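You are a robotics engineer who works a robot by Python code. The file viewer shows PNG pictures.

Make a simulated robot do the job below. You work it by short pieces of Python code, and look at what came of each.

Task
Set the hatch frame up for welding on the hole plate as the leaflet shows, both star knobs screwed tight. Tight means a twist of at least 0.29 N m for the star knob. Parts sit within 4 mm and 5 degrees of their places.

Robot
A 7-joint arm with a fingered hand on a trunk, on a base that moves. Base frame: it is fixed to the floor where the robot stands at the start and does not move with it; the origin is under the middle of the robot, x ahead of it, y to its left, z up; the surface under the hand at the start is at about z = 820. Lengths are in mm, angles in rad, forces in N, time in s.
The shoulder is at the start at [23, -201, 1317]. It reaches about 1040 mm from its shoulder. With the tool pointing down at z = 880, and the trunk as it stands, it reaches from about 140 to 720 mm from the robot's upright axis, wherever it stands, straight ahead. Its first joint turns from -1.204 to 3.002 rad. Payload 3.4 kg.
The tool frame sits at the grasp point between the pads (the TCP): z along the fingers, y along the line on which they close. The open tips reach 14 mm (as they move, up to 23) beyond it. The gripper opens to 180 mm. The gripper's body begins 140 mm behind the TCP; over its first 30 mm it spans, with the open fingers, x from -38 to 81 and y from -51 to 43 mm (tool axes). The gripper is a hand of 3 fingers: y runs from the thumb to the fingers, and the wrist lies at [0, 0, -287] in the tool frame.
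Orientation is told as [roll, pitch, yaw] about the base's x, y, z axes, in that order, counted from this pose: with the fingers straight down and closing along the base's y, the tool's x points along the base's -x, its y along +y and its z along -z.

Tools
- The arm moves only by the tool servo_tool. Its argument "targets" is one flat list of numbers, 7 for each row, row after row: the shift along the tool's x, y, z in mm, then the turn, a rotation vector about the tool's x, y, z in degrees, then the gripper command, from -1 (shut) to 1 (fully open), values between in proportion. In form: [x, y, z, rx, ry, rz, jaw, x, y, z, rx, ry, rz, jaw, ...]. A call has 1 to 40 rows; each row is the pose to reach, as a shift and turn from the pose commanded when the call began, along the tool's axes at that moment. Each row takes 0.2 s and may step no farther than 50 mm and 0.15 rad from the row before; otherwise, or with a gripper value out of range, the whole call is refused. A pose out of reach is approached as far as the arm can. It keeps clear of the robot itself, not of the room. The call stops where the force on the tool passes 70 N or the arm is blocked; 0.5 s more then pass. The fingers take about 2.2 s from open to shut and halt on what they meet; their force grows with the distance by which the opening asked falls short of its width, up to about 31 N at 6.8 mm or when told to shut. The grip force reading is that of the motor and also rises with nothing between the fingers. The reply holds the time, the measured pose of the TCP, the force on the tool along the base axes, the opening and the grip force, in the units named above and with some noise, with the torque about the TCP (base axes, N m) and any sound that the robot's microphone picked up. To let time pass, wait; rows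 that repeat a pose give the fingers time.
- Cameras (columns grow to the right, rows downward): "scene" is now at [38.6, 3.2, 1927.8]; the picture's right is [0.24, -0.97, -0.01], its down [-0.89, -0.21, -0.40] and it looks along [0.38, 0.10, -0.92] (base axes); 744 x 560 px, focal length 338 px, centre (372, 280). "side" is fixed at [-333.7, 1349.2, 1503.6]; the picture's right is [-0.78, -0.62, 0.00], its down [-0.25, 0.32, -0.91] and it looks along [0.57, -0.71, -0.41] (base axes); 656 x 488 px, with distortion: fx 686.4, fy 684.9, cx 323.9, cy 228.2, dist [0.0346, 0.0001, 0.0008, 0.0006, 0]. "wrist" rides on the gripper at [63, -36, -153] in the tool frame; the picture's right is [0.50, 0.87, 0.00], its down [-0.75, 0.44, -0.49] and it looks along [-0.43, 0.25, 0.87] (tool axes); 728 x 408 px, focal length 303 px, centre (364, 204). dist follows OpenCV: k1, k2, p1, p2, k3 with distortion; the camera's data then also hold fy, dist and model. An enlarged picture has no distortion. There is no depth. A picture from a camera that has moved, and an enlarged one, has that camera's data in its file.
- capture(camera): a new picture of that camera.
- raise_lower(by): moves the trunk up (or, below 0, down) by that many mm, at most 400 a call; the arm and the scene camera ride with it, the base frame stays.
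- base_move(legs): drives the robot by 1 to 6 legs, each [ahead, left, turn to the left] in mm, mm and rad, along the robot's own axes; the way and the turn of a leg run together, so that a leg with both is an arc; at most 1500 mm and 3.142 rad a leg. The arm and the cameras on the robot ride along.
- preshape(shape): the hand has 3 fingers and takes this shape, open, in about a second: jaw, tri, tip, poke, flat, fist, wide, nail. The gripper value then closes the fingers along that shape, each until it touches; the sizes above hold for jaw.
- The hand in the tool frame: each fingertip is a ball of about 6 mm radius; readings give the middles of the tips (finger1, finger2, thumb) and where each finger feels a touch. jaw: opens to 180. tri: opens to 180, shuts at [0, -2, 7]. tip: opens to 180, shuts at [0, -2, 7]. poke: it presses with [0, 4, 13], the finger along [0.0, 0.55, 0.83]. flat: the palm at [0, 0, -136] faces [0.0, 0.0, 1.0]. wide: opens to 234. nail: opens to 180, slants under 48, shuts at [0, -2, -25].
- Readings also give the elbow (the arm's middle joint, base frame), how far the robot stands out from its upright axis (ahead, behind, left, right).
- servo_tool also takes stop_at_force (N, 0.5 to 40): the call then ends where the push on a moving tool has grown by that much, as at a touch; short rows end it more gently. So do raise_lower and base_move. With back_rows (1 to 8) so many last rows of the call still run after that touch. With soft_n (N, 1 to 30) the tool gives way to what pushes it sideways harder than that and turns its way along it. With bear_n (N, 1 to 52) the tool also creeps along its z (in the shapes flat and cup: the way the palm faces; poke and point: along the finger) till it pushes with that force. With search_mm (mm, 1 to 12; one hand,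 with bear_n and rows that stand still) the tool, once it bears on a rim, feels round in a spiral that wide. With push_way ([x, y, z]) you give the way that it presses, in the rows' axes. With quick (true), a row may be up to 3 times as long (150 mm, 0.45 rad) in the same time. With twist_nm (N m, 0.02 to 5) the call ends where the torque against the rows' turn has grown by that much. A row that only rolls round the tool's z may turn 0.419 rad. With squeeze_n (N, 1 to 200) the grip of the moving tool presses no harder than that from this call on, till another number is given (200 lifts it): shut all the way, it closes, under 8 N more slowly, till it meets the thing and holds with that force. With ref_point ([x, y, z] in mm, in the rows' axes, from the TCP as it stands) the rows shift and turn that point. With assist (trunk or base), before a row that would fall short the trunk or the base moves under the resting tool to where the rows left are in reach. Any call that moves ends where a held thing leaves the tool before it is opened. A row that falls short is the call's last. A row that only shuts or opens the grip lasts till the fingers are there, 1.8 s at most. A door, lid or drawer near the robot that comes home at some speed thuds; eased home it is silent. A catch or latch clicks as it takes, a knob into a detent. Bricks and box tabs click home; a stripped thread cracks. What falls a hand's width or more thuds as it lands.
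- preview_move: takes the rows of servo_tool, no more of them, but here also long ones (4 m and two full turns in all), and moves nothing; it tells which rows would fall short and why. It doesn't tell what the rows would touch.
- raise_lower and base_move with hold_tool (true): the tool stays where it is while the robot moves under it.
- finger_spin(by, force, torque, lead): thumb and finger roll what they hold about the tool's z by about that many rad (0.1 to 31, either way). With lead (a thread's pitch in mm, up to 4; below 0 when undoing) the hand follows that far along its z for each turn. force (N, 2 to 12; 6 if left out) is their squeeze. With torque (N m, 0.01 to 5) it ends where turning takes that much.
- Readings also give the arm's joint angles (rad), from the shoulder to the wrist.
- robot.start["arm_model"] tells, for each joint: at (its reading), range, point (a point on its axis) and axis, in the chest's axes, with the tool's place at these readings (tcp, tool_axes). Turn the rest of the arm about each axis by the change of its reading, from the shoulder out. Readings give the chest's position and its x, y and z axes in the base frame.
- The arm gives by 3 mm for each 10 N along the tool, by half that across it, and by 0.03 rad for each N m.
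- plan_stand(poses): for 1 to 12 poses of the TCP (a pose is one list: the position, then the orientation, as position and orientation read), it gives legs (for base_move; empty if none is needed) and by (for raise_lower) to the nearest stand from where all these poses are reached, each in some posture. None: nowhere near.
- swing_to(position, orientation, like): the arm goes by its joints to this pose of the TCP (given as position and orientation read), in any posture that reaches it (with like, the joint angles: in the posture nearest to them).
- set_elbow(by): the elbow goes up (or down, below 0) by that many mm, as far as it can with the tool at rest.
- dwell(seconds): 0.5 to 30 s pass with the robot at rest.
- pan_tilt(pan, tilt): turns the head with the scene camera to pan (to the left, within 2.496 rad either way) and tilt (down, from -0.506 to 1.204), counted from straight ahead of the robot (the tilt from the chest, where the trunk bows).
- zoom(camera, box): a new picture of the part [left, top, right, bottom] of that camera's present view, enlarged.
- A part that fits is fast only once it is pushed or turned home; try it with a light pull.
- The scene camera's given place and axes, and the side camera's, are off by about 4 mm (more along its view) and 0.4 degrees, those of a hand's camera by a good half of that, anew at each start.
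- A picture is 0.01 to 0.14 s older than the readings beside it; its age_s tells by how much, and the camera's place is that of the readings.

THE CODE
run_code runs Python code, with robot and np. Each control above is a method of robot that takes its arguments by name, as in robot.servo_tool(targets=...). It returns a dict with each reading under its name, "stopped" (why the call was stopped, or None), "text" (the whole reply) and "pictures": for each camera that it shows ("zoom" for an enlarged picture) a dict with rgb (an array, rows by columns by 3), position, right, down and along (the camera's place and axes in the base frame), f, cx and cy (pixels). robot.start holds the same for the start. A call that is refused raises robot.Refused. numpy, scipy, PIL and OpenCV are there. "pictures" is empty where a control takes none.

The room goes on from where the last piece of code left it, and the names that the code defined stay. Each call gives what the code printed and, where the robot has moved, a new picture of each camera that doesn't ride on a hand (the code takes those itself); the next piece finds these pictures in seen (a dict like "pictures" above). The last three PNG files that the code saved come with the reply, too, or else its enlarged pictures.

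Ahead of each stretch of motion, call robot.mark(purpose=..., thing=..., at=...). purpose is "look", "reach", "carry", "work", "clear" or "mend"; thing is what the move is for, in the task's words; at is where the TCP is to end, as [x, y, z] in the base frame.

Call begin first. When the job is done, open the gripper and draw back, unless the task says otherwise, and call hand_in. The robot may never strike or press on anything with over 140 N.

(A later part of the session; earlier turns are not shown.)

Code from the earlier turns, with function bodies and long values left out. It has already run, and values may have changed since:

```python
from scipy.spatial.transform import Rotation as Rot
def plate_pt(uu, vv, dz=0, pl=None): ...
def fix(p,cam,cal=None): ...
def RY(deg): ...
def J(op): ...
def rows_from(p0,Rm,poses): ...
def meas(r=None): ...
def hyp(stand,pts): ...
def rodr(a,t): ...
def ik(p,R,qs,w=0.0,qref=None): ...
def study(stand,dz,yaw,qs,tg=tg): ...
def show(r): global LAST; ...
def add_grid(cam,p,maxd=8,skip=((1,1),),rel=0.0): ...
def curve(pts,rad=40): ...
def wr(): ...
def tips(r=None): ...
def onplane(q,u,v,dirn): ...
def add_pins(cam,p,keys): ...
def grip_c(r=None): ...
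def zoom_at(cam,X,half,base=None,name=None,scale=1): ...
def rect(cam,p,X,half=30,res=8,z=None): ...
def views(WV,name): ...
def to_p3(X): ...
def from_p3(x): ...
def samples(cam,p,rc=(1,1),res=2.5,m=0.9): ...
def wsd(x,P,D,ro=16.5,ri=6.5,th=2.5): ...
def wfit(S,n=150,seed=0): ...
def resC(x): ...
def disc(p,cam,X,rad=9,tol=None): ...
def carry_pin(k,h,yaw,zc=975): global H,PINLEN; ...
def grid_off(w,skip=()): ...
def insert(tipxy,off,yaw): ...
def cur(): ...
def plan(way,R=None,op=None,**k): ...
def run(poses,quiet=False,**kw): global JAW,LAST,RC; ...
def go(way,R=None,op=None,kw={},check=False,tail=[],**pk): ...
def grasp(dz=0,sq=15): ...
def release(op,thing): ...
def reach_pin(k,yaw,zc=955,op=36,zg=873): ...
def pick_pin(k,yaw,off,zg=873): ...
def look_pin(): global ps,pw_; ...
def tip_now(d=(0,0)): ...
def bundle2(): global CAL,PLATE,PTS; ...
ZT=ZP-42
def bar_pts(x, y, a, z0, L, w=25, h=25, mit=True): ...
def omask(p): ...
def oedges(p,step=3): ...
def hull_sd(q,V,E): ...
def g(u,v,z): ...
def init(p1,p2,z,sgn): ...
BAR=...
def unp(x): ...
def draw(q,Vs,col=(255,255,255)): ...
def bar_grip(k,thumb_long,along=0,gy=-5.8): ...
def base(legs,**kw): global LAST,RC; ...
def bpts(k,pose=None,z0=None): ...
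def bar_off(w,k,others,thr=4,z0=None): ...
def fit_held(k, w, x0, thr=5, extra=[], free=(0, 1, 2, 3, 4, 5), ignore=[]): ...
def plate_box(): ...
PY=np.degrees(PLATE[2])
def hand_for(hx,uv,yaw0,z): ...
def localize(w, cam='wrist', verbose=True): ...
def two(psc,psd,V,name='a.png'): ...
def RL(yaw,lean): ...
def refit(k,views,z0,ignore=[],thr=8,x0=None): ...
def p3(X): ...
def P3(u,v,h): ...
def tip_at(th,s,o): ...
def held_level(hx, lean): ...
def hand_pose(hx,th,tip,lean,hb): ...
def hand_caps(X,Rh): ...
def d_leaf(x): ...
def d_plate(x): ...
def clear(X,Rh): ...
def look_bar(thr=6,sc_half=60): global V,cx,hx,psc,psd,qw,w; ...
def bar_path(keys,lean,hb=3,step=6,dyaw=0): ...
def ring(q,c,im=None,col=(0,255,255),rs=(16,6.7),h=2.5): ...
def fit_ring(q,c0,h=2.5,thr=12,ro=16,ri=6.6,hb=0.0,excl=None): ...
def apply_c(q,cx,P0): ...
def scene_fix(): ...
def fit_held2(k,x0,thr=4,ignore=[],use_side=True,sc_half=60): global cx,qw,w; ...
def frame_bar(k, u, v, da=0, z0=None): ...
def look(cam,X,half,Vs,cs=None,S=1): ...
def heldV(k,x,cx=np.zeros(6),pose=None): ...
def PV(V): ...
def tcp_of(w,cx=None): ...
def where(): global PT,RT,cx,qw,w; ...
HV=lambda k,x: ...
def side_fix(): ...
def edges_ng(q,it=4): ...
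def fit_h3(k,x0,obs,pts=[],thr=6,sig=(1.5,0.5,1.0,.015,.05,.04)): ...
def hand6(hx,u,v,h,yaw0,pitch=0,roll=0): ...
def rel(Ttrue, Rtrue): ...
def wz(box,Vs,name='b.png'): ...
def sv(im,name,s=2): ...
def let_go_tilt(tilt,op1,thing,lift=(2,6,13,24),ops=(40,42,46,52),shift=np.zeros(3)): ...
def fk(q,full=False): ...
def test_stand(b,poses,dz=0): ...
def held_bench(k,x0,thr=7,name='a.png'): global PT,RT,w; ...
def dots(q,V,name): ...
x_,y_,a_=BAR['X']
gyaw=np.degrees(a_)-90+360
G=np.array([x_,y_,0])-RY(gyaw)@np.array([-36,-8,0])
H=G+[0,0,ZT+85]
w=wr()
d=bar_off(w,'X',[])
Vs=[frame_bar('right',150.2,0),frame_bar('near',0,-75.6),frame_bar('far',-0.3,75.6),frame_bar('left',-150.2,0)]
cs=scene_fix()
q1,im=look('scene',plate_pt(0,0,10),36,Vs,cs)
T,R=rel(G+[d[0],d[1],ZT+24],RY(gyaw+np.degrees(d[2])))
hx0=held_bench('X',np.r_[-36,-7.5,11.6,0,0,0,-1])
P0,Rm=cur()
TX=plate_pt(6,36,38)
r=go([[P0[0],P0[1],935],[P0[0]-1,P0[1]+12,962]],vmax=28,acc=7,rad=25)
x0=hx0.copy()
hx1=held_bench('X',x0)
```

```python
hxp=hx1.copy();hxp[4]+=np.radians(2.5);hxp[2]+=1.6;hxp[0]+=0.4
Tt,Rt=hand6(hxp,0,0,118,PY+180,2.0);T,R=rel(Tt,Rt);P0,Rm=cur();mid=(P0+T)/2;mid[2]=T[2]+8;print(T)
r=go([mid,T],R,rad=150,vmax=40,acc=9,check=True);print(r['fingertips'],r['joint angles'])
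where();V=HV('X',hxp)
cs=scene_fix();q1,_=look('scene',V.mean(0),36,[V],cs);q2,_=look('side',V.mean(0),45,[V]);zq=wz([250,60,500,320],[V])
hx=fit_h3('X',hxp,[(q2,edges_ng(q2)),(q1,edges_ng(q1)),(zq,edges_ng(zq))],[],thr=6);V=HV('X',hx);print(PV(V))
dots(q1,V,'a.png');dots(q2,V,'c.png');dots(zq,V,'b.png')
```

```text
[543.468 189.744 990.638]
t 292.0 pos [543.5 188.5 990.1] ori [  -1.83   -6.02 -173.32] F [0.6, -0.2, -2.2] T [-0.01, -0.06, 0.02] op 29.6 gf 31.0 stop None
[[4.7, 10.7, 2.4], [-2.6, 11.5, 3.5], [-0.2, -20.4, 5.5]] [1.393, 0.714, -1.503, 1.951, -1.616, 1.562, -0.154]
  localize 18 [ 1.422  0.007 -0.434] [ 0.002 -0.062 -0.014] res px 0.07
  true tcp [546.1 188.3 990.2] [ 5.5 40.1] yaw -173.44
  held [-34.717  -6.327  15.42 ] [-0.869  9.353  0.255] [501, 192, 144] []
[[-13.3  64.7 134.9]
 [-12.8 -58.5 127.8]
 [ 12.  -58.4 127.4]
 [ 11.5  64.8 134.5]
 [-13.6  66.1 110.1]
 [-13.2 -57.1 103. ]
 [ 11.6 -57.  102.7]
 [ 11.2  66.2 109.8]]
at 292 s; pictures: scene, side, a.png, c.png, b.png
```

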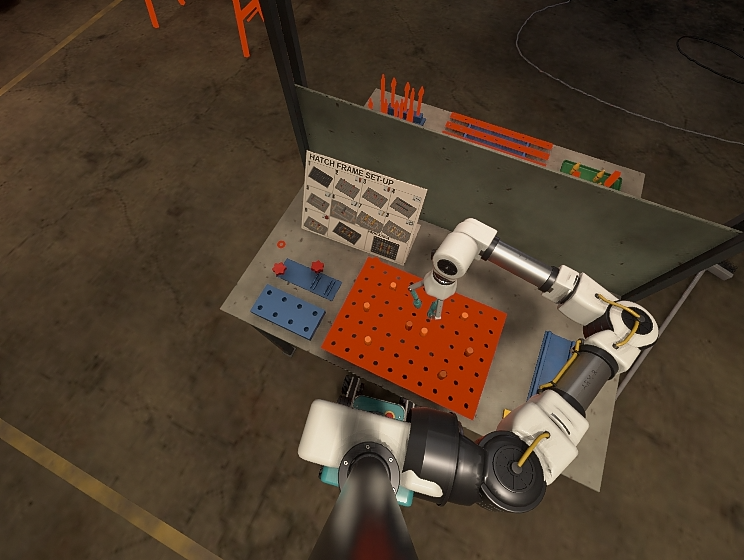

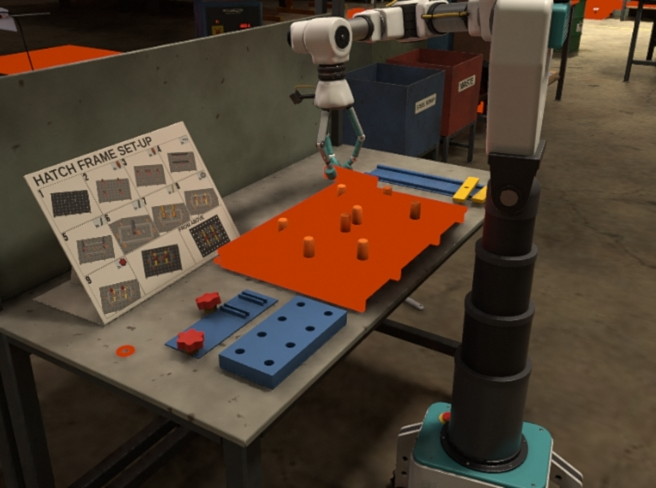

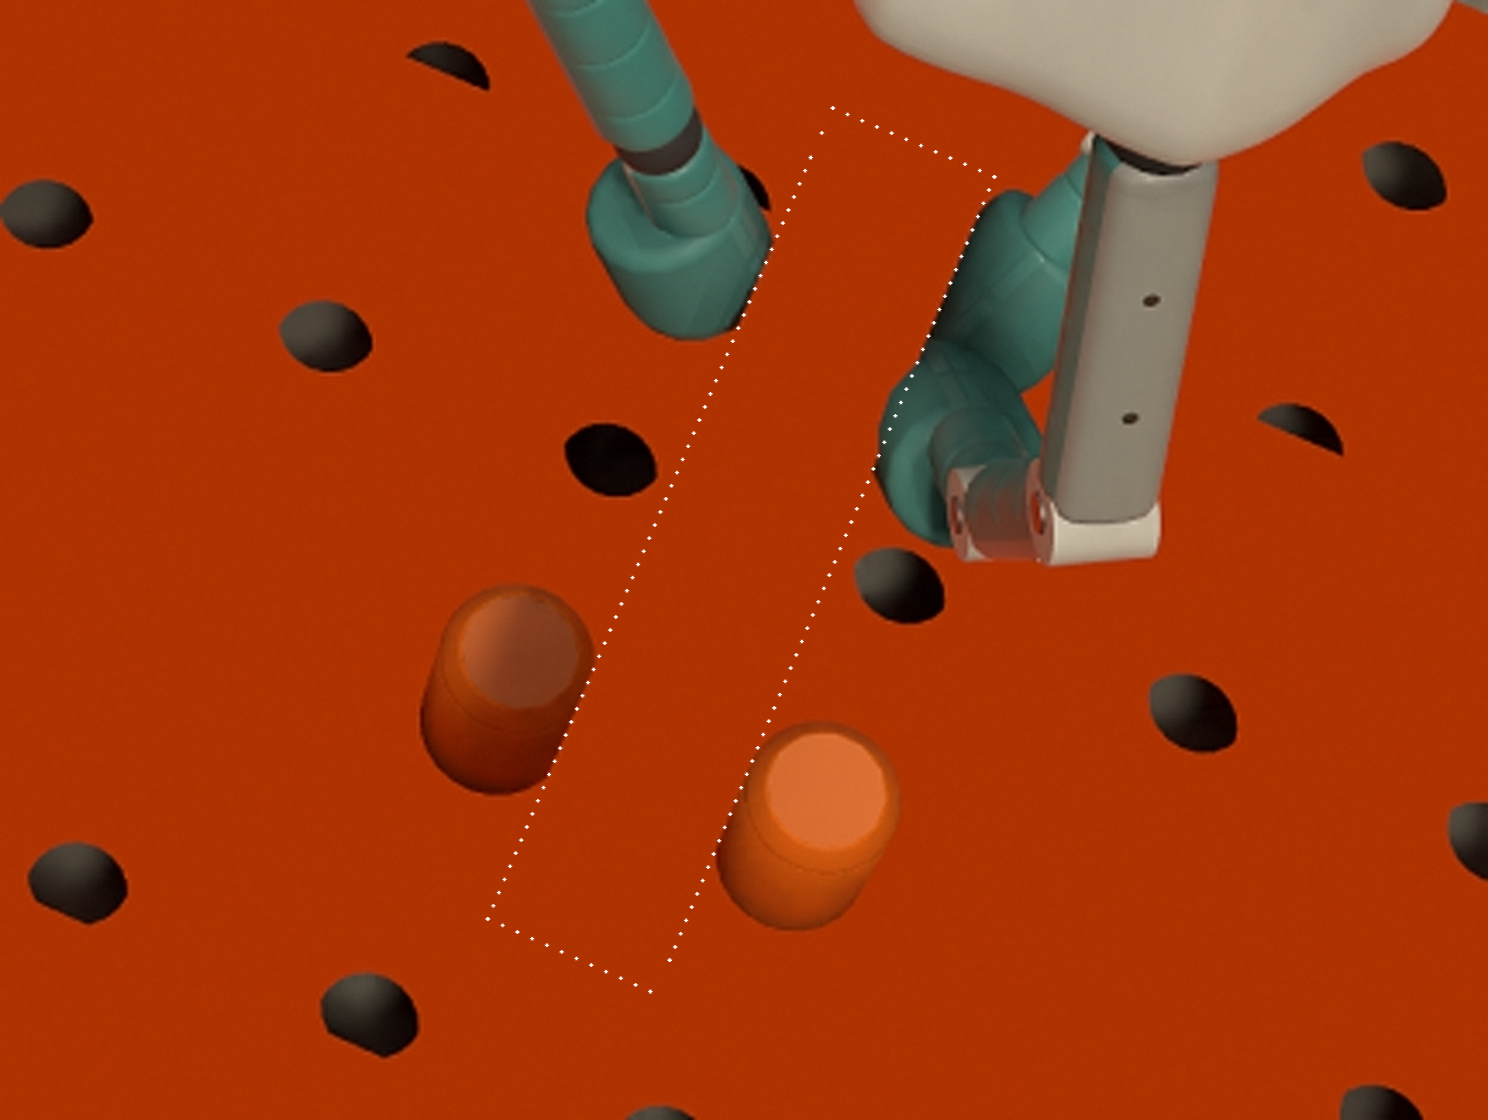

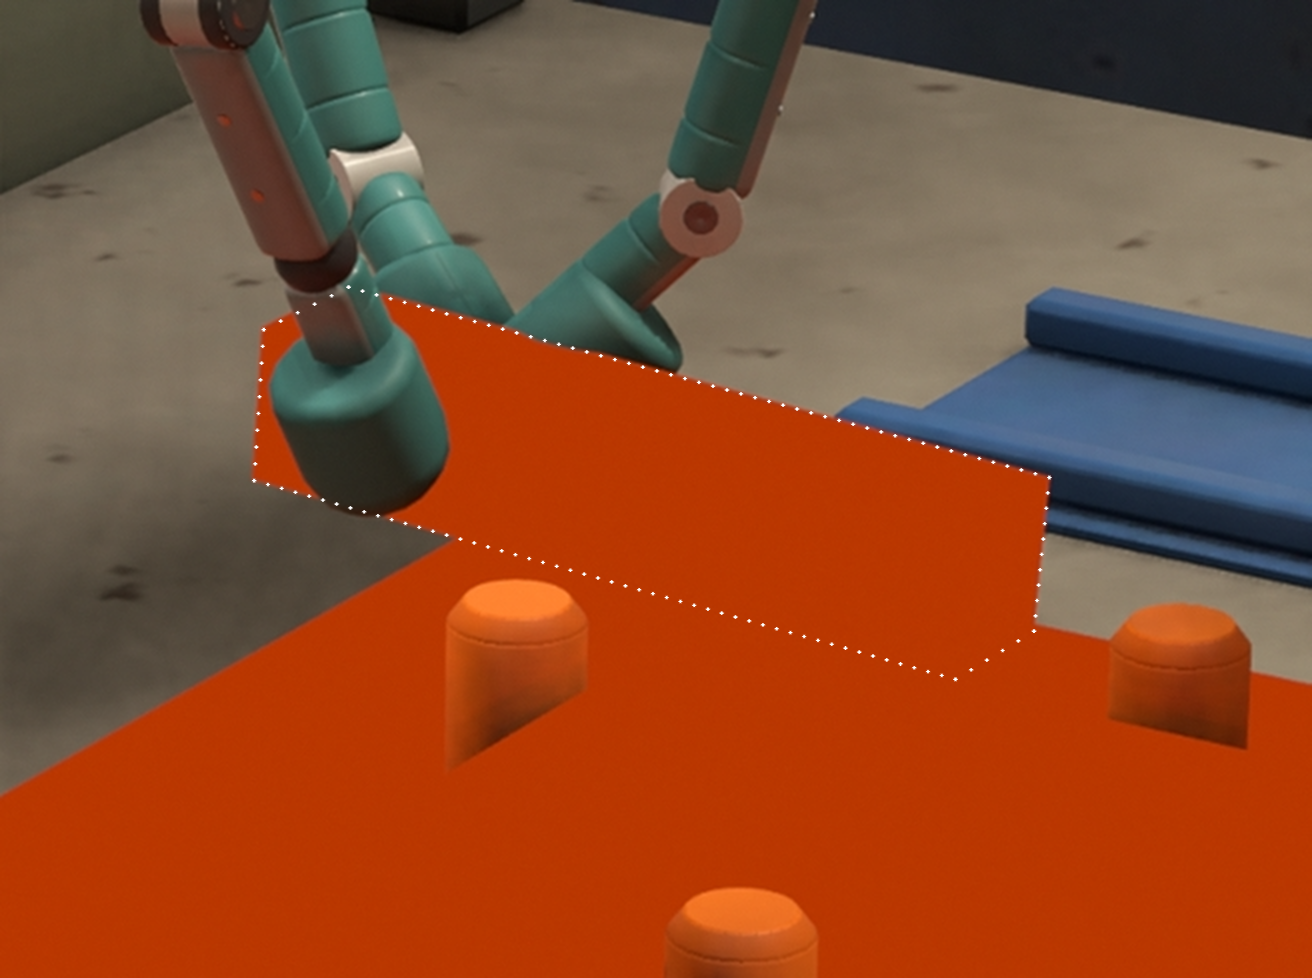

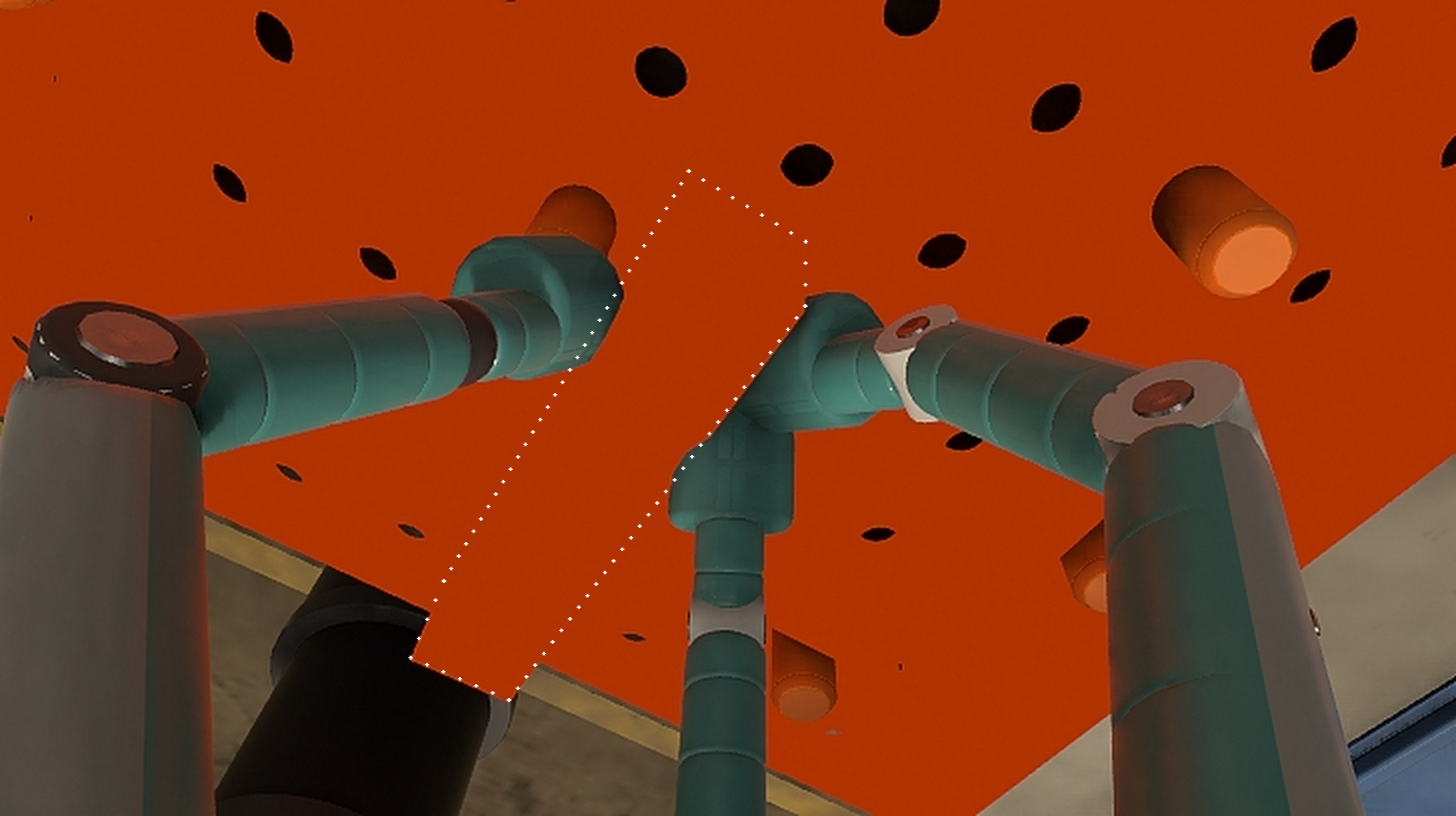

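```python
def sag(hx,deg,piv=np.array([0,0,4.])):
    x=hx.copy();Rr=Rot.from_euler('y',deg,degrees=True);x[:3]=piv+Rr.apply(hx[:3]-piv);x[3:6]=(Rr*Rot.from_rotvec(hx[3:6])).as_rotvec();return x
hxp=sag(hx,2.8);hxp[0]-=0.3
Tt,Rt=hand6(hxp,0,0,12.4+31.5,PY+180,2.0);T,R=rel(Tt,Rt);P0,_=cur();print(T-P0)
r=go([[T[0],T[1],T[2]+22],T],R,kw=dict(stop_at_force=6),vmax=5,acc=2,rad=15,turn=(0,0.9))
where();V=HV('X',hxp);print(PV(V),r['fingertips'])
cs=scene_fix();q1,_=look('scene',V.mean(0),36,[V],cs);q2,_=look('side',V.mean(0),45,[V]);zq=wz([250,60,500,320],[V])
dots(q1,V,'a.png');dots(q2,V,'c.png');dots(zq,V,'b.png')
```

```text
[ -3.038  -1.143 -75.707]
t 295.8 pos [541.2 188.2 915.7] ori [  -0.74  -10.43 -173.78] F [0.0, -0.1, -2.2] T [0.02, -0.05, 0.01] op 29.6 gf 31.4 stop None
  localize 7 [0.95  0.865 0.496] [ 0.059  0.025 -0.019] res px 0.1
  true tcp [543.8 188.1 915.1] [ 5.5 37.8] yaw -173.8
[[-13.2  62.1  58.8]
 [-13.4 -61.2  55.1]
 [ 11.4 -61.2  55.2]
 [ 11.6  62.1  58.9]
 [-13.1  62.9  34. ]
 [-13.3 -60.5  30.3]
 [ 11.5 -60.5  30.4]
 [ 11.7  62.8  34.1]] [[4.7, 10.7, 2.4], [-2.6, 11.5, 3.5], [-0.2, -20.4, 5.5]]
at 296 s; pictures: scene, side, a.png, c.png, b.png
```

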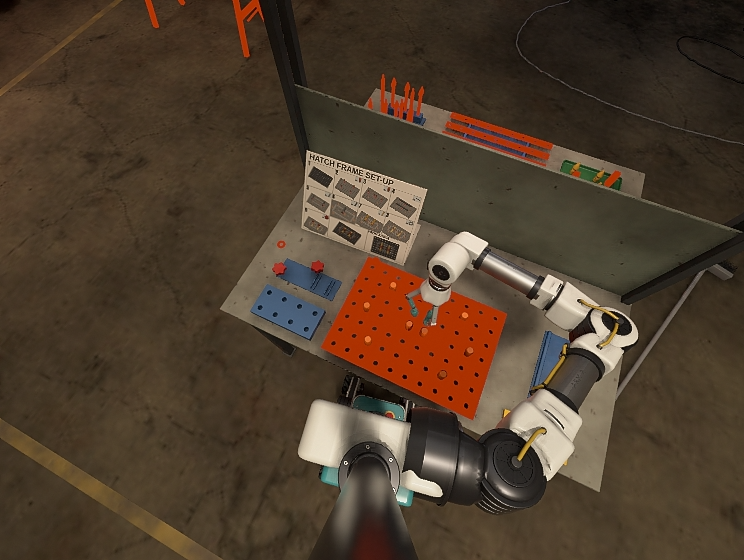

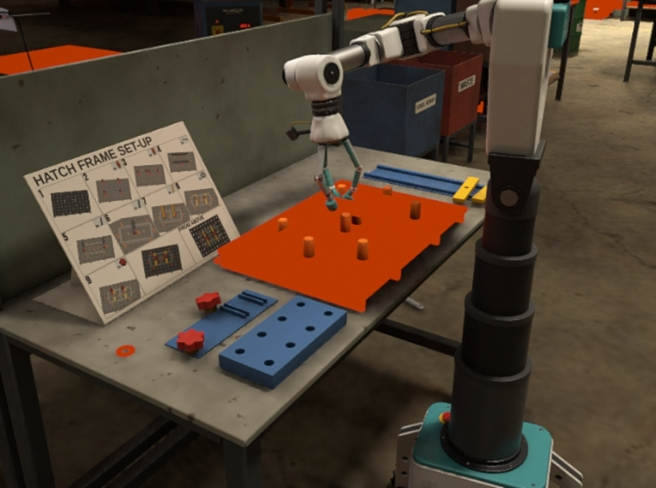

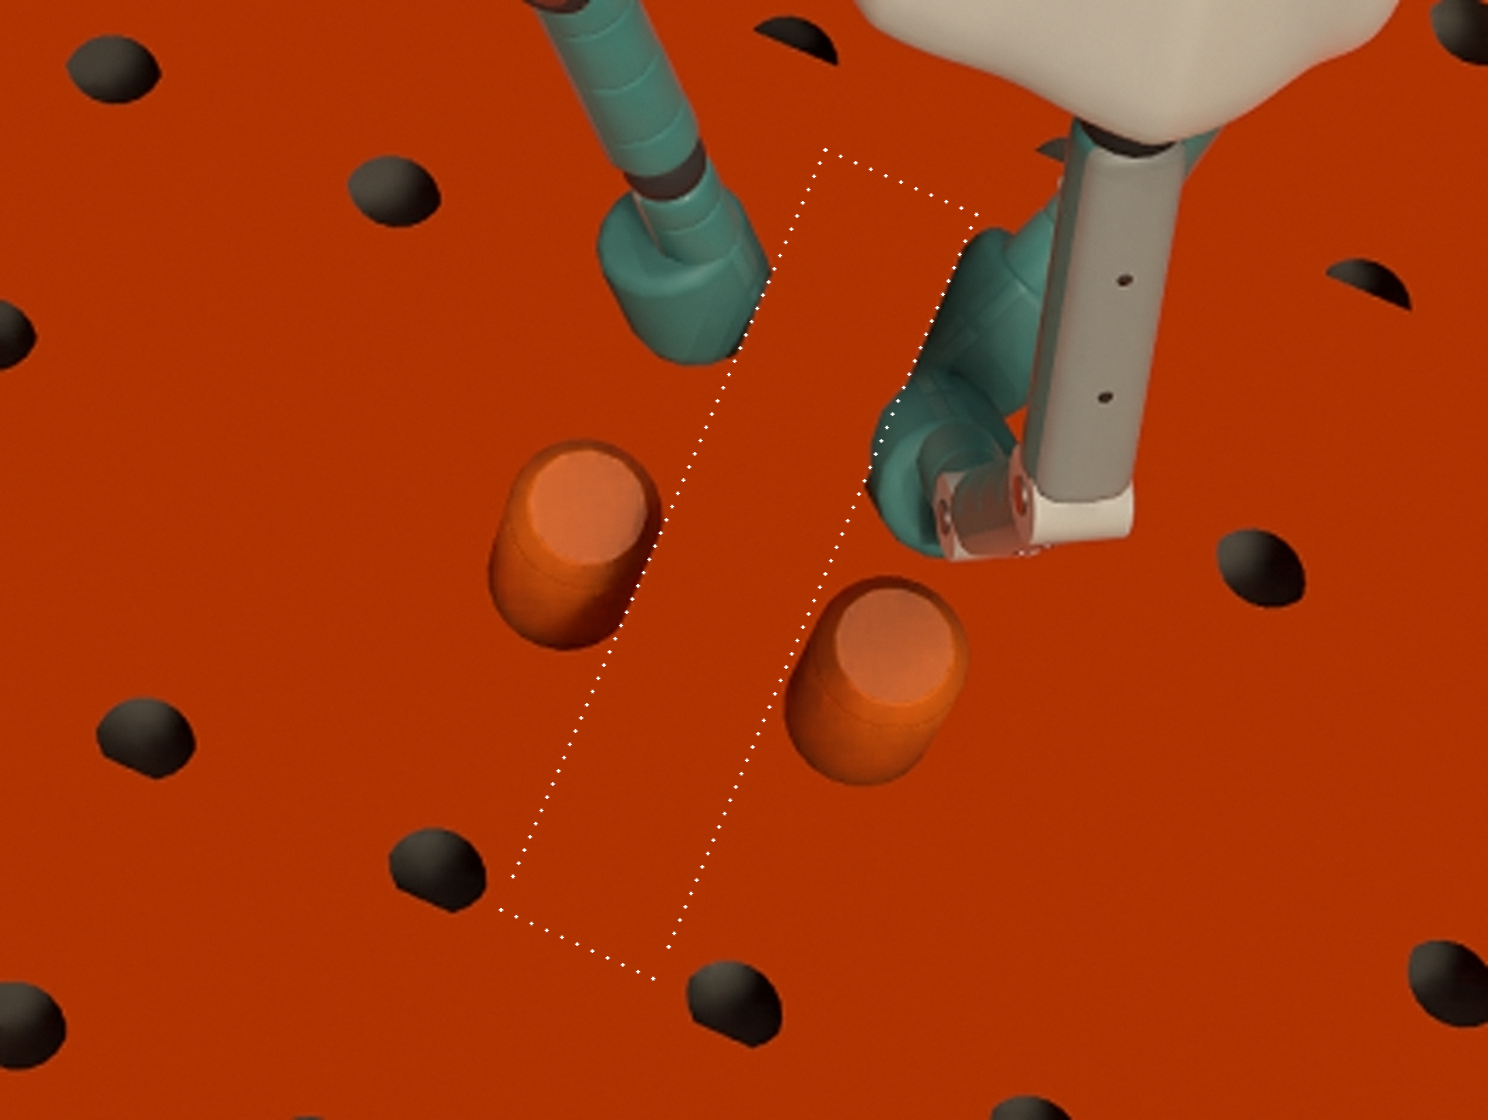

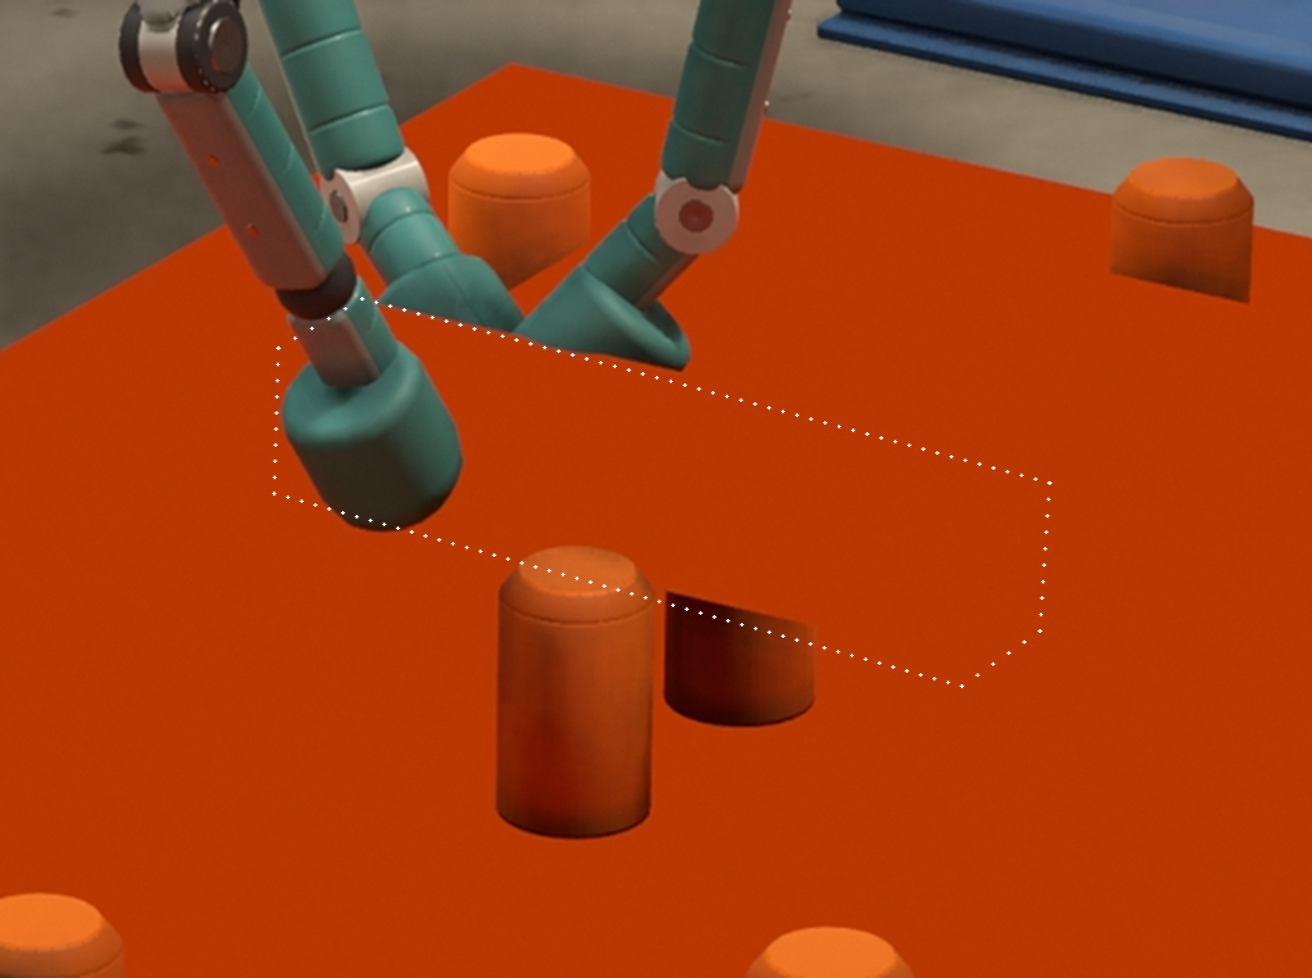

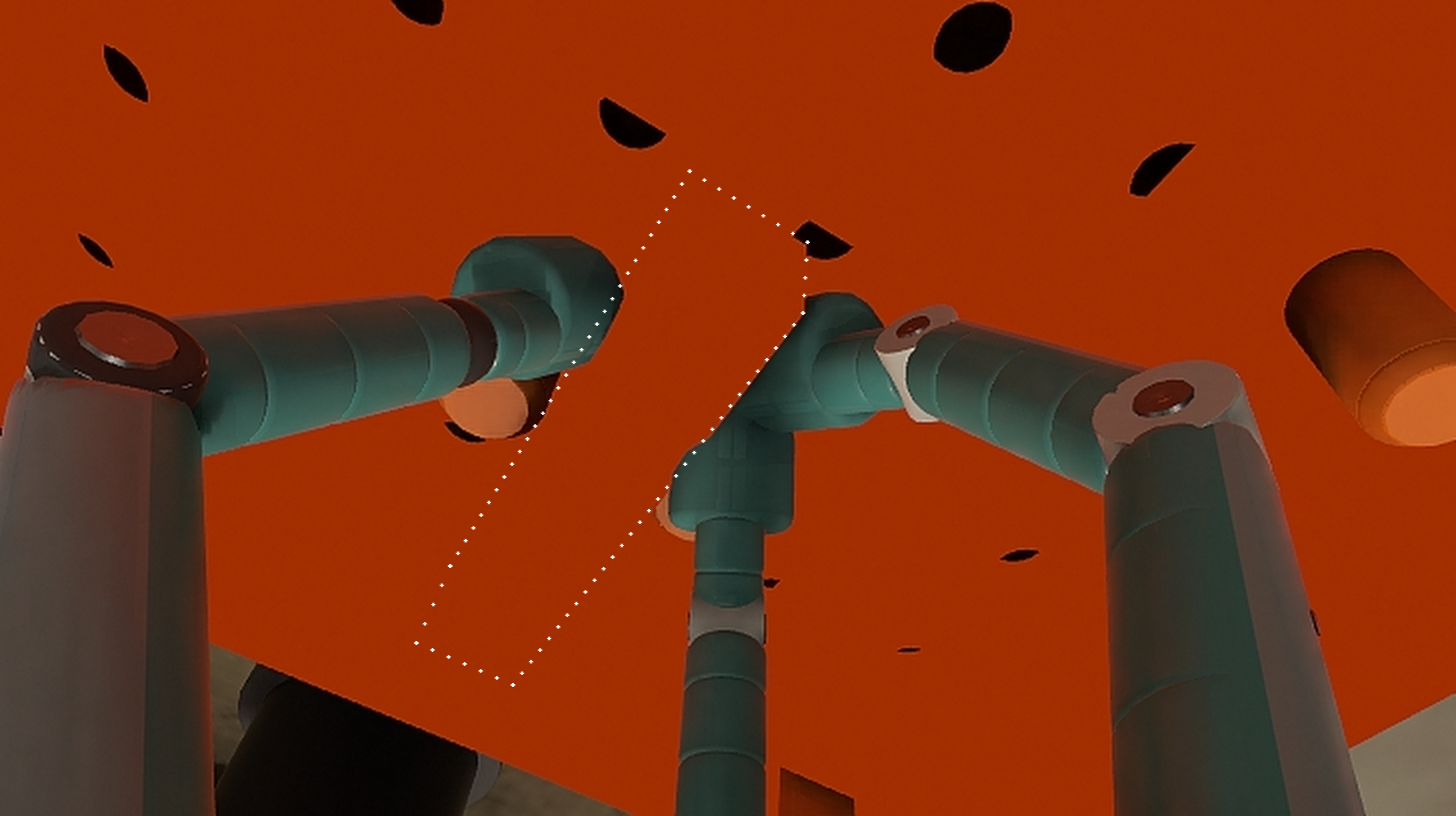

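```python
pts=[(q2,np.array([[668,591.5],[740,607.5],[812,624],[390,305],[500,329],[678,369]])/2),(zq,np.array([[796,237],[806,243],[807,252],[790,326],[735,402],[552,392]])/2),(q1,np.array([[658,530],[630,606],[766,275],[735,352]])/2)]
hx=fit_h3('X',sag(hx,0.7),[],pts,sig=(0.8,0.5,0.8,.012,.05,.015));V=HV('X',hx);print(PV(V))
dots(q2,V,'c.png');dots(zq,V,'b.png')
```

```text
held [-34.433  -6.657  14.797] [-1.13  10.387  0.13 ] [] [array([ 1. ,  0.2, -0.3, -0.4,  0.3,  1. ]), array([-0.5,  0.1,  0.8, -0.1,  0.9,  1.5]), array([ 0.6, -1.4,  1. ,  0.2])]
[[-13.8  62.9  59.1]
 [-13.5 -60.5  59.2]
 [ 11.3 -60.4  59.4]
 [ 11.   63.   59.3]
 [-13.6  62.9  34.3]
 [-13.3 -60.5  34.4]
 [ 11.5 -60.5  34.6]
 [ 11.2  62.9  34.5]]
at 296 s; pictures: c.png, b.png
```

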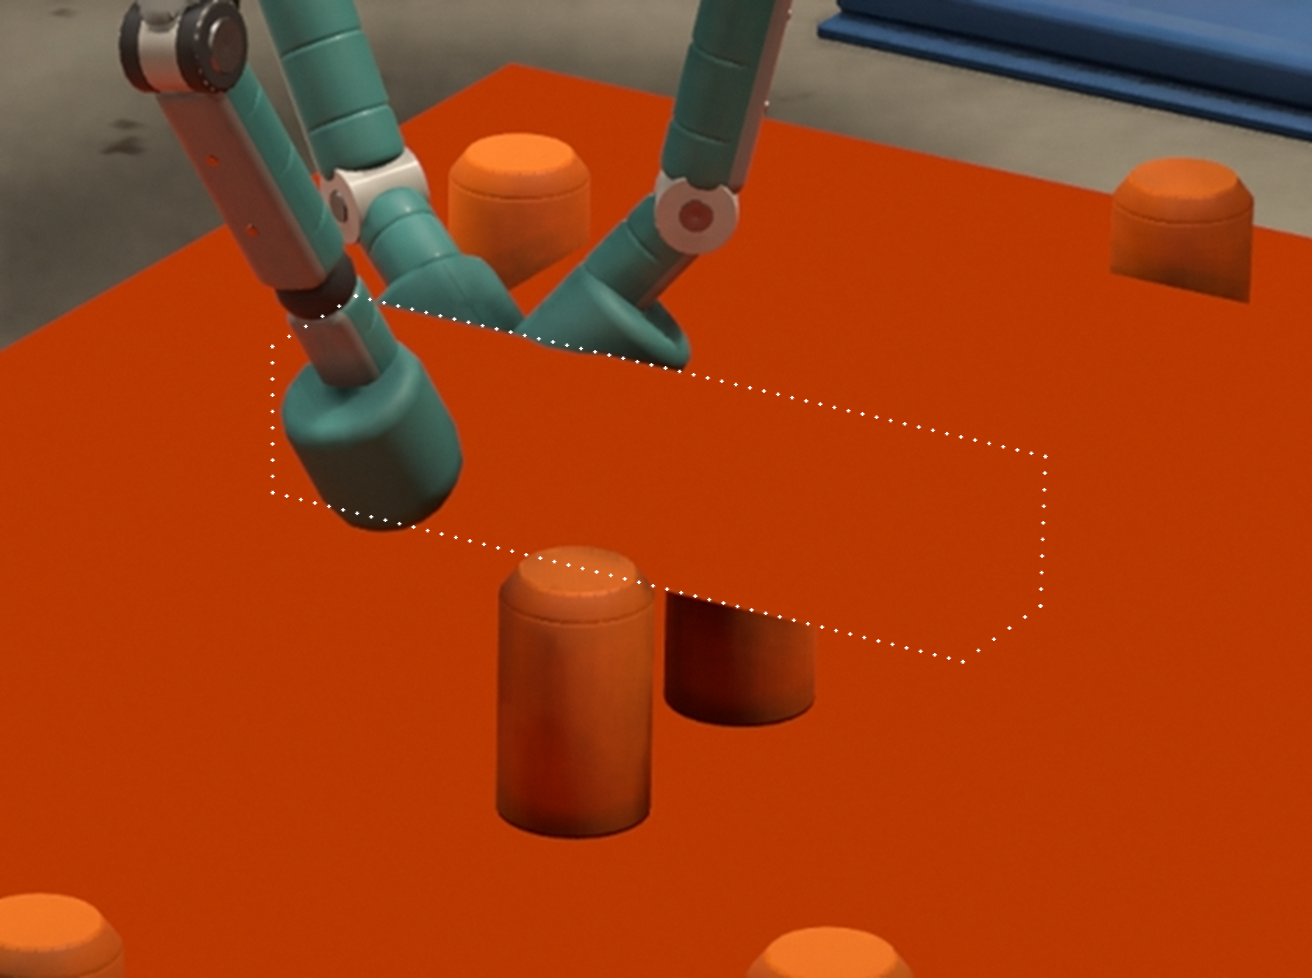

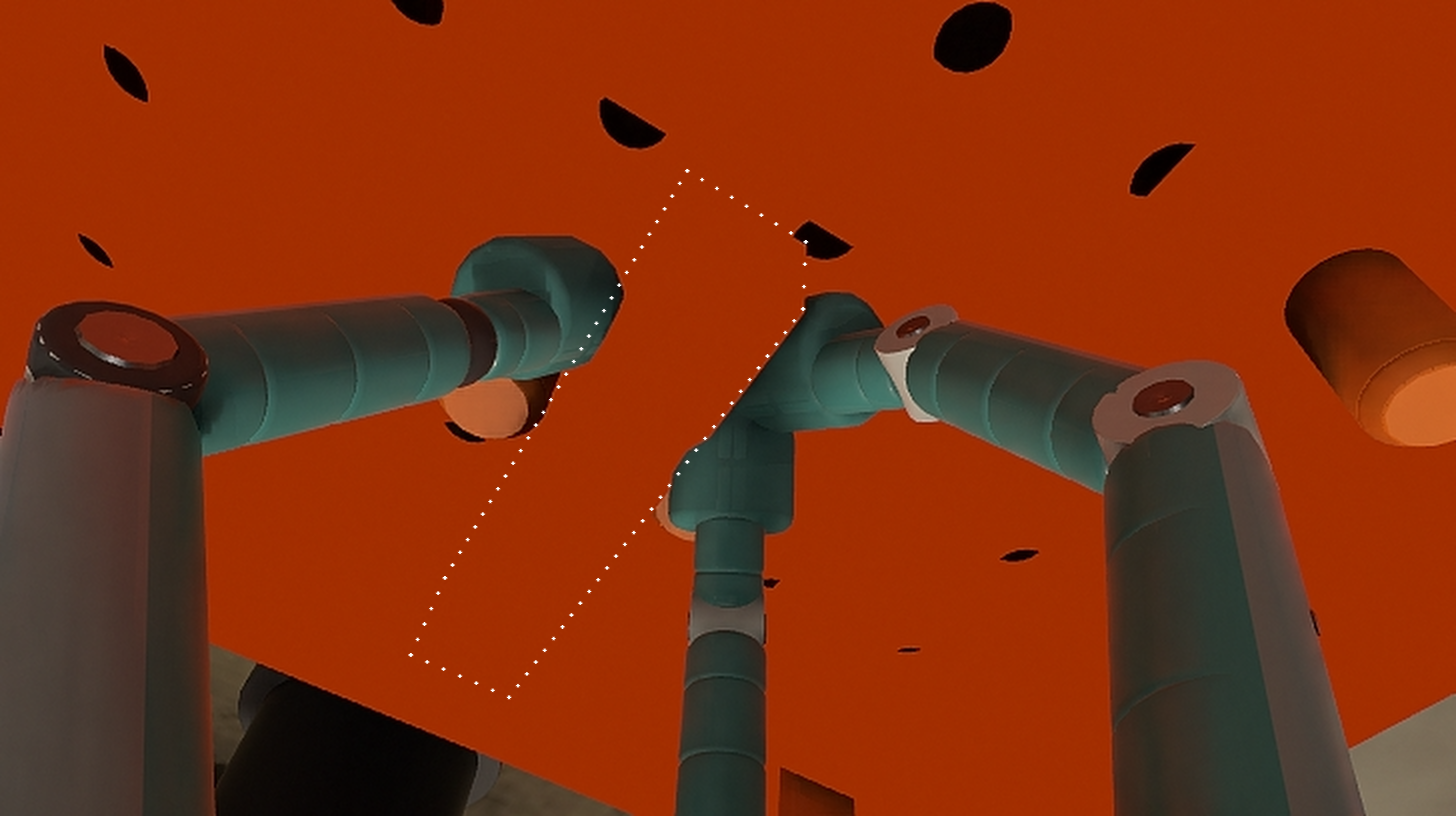

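```python
hxp=sag(hx,0.4)
T,R=rel(*hand6(hxp,0,0.1,12.4+18,PY+180,0.7));P0,_=cur();print(T-P0)
r=go([[T[0],T[1],P0[2]-3],T],R,kw=dict(stop_at_force=4),vmax=2.5,acc=2,rad=2,turn=(0,0.3))
where();V=HV('X',hxp);print(PV(V),r['fingertips'])
cs=scene_fix();q1,_=look('scene',V.mean(0),36,[V],cs);q2,_=look('side',V.mean(0),45,[V]);zq=wz([250,60,500,320],[V])
dots(q1,V,'a.png');dots(q2,V,'c.png');dots(zq,V,'b.png')
```

```text
[ -1.067  -1.422 -16.049]
t 297.7 pos [540.4 187.5 900. ] ori [  -1.49  -10.2  -173.66] F [0.4, 0.8, -1.0] T [0.02, 0.02, -0.06] op 29.6 gf 30.5 stop None
  localize 7 [ 2.948 -0.954  0.318] [-0.016 -0.022 -0.058] res px 0.19
  true tcp [541.9 187.  899.8] [ 6.4 35.8] yaw -173.86
[[-12.8  60.9  44.3]
 [-12.7 -62.5  43.2]
 [ 12.1 -62.5  43.2]
 [ 12.   60.9  44.2]
 [-12.9  61.1  19.5]
 [-12.8 -62.3  18.4]
 [ 12.  -62.3  18.4]
 [ 11.9  61.1  19.4]] [[4.7, 10.7, 2.4], [-2.6, 11.5, 3.5], [-0.2, -20.4, 5.5]]
at 298 s; pictures: scene, side, a.png, c.png, b.png
```

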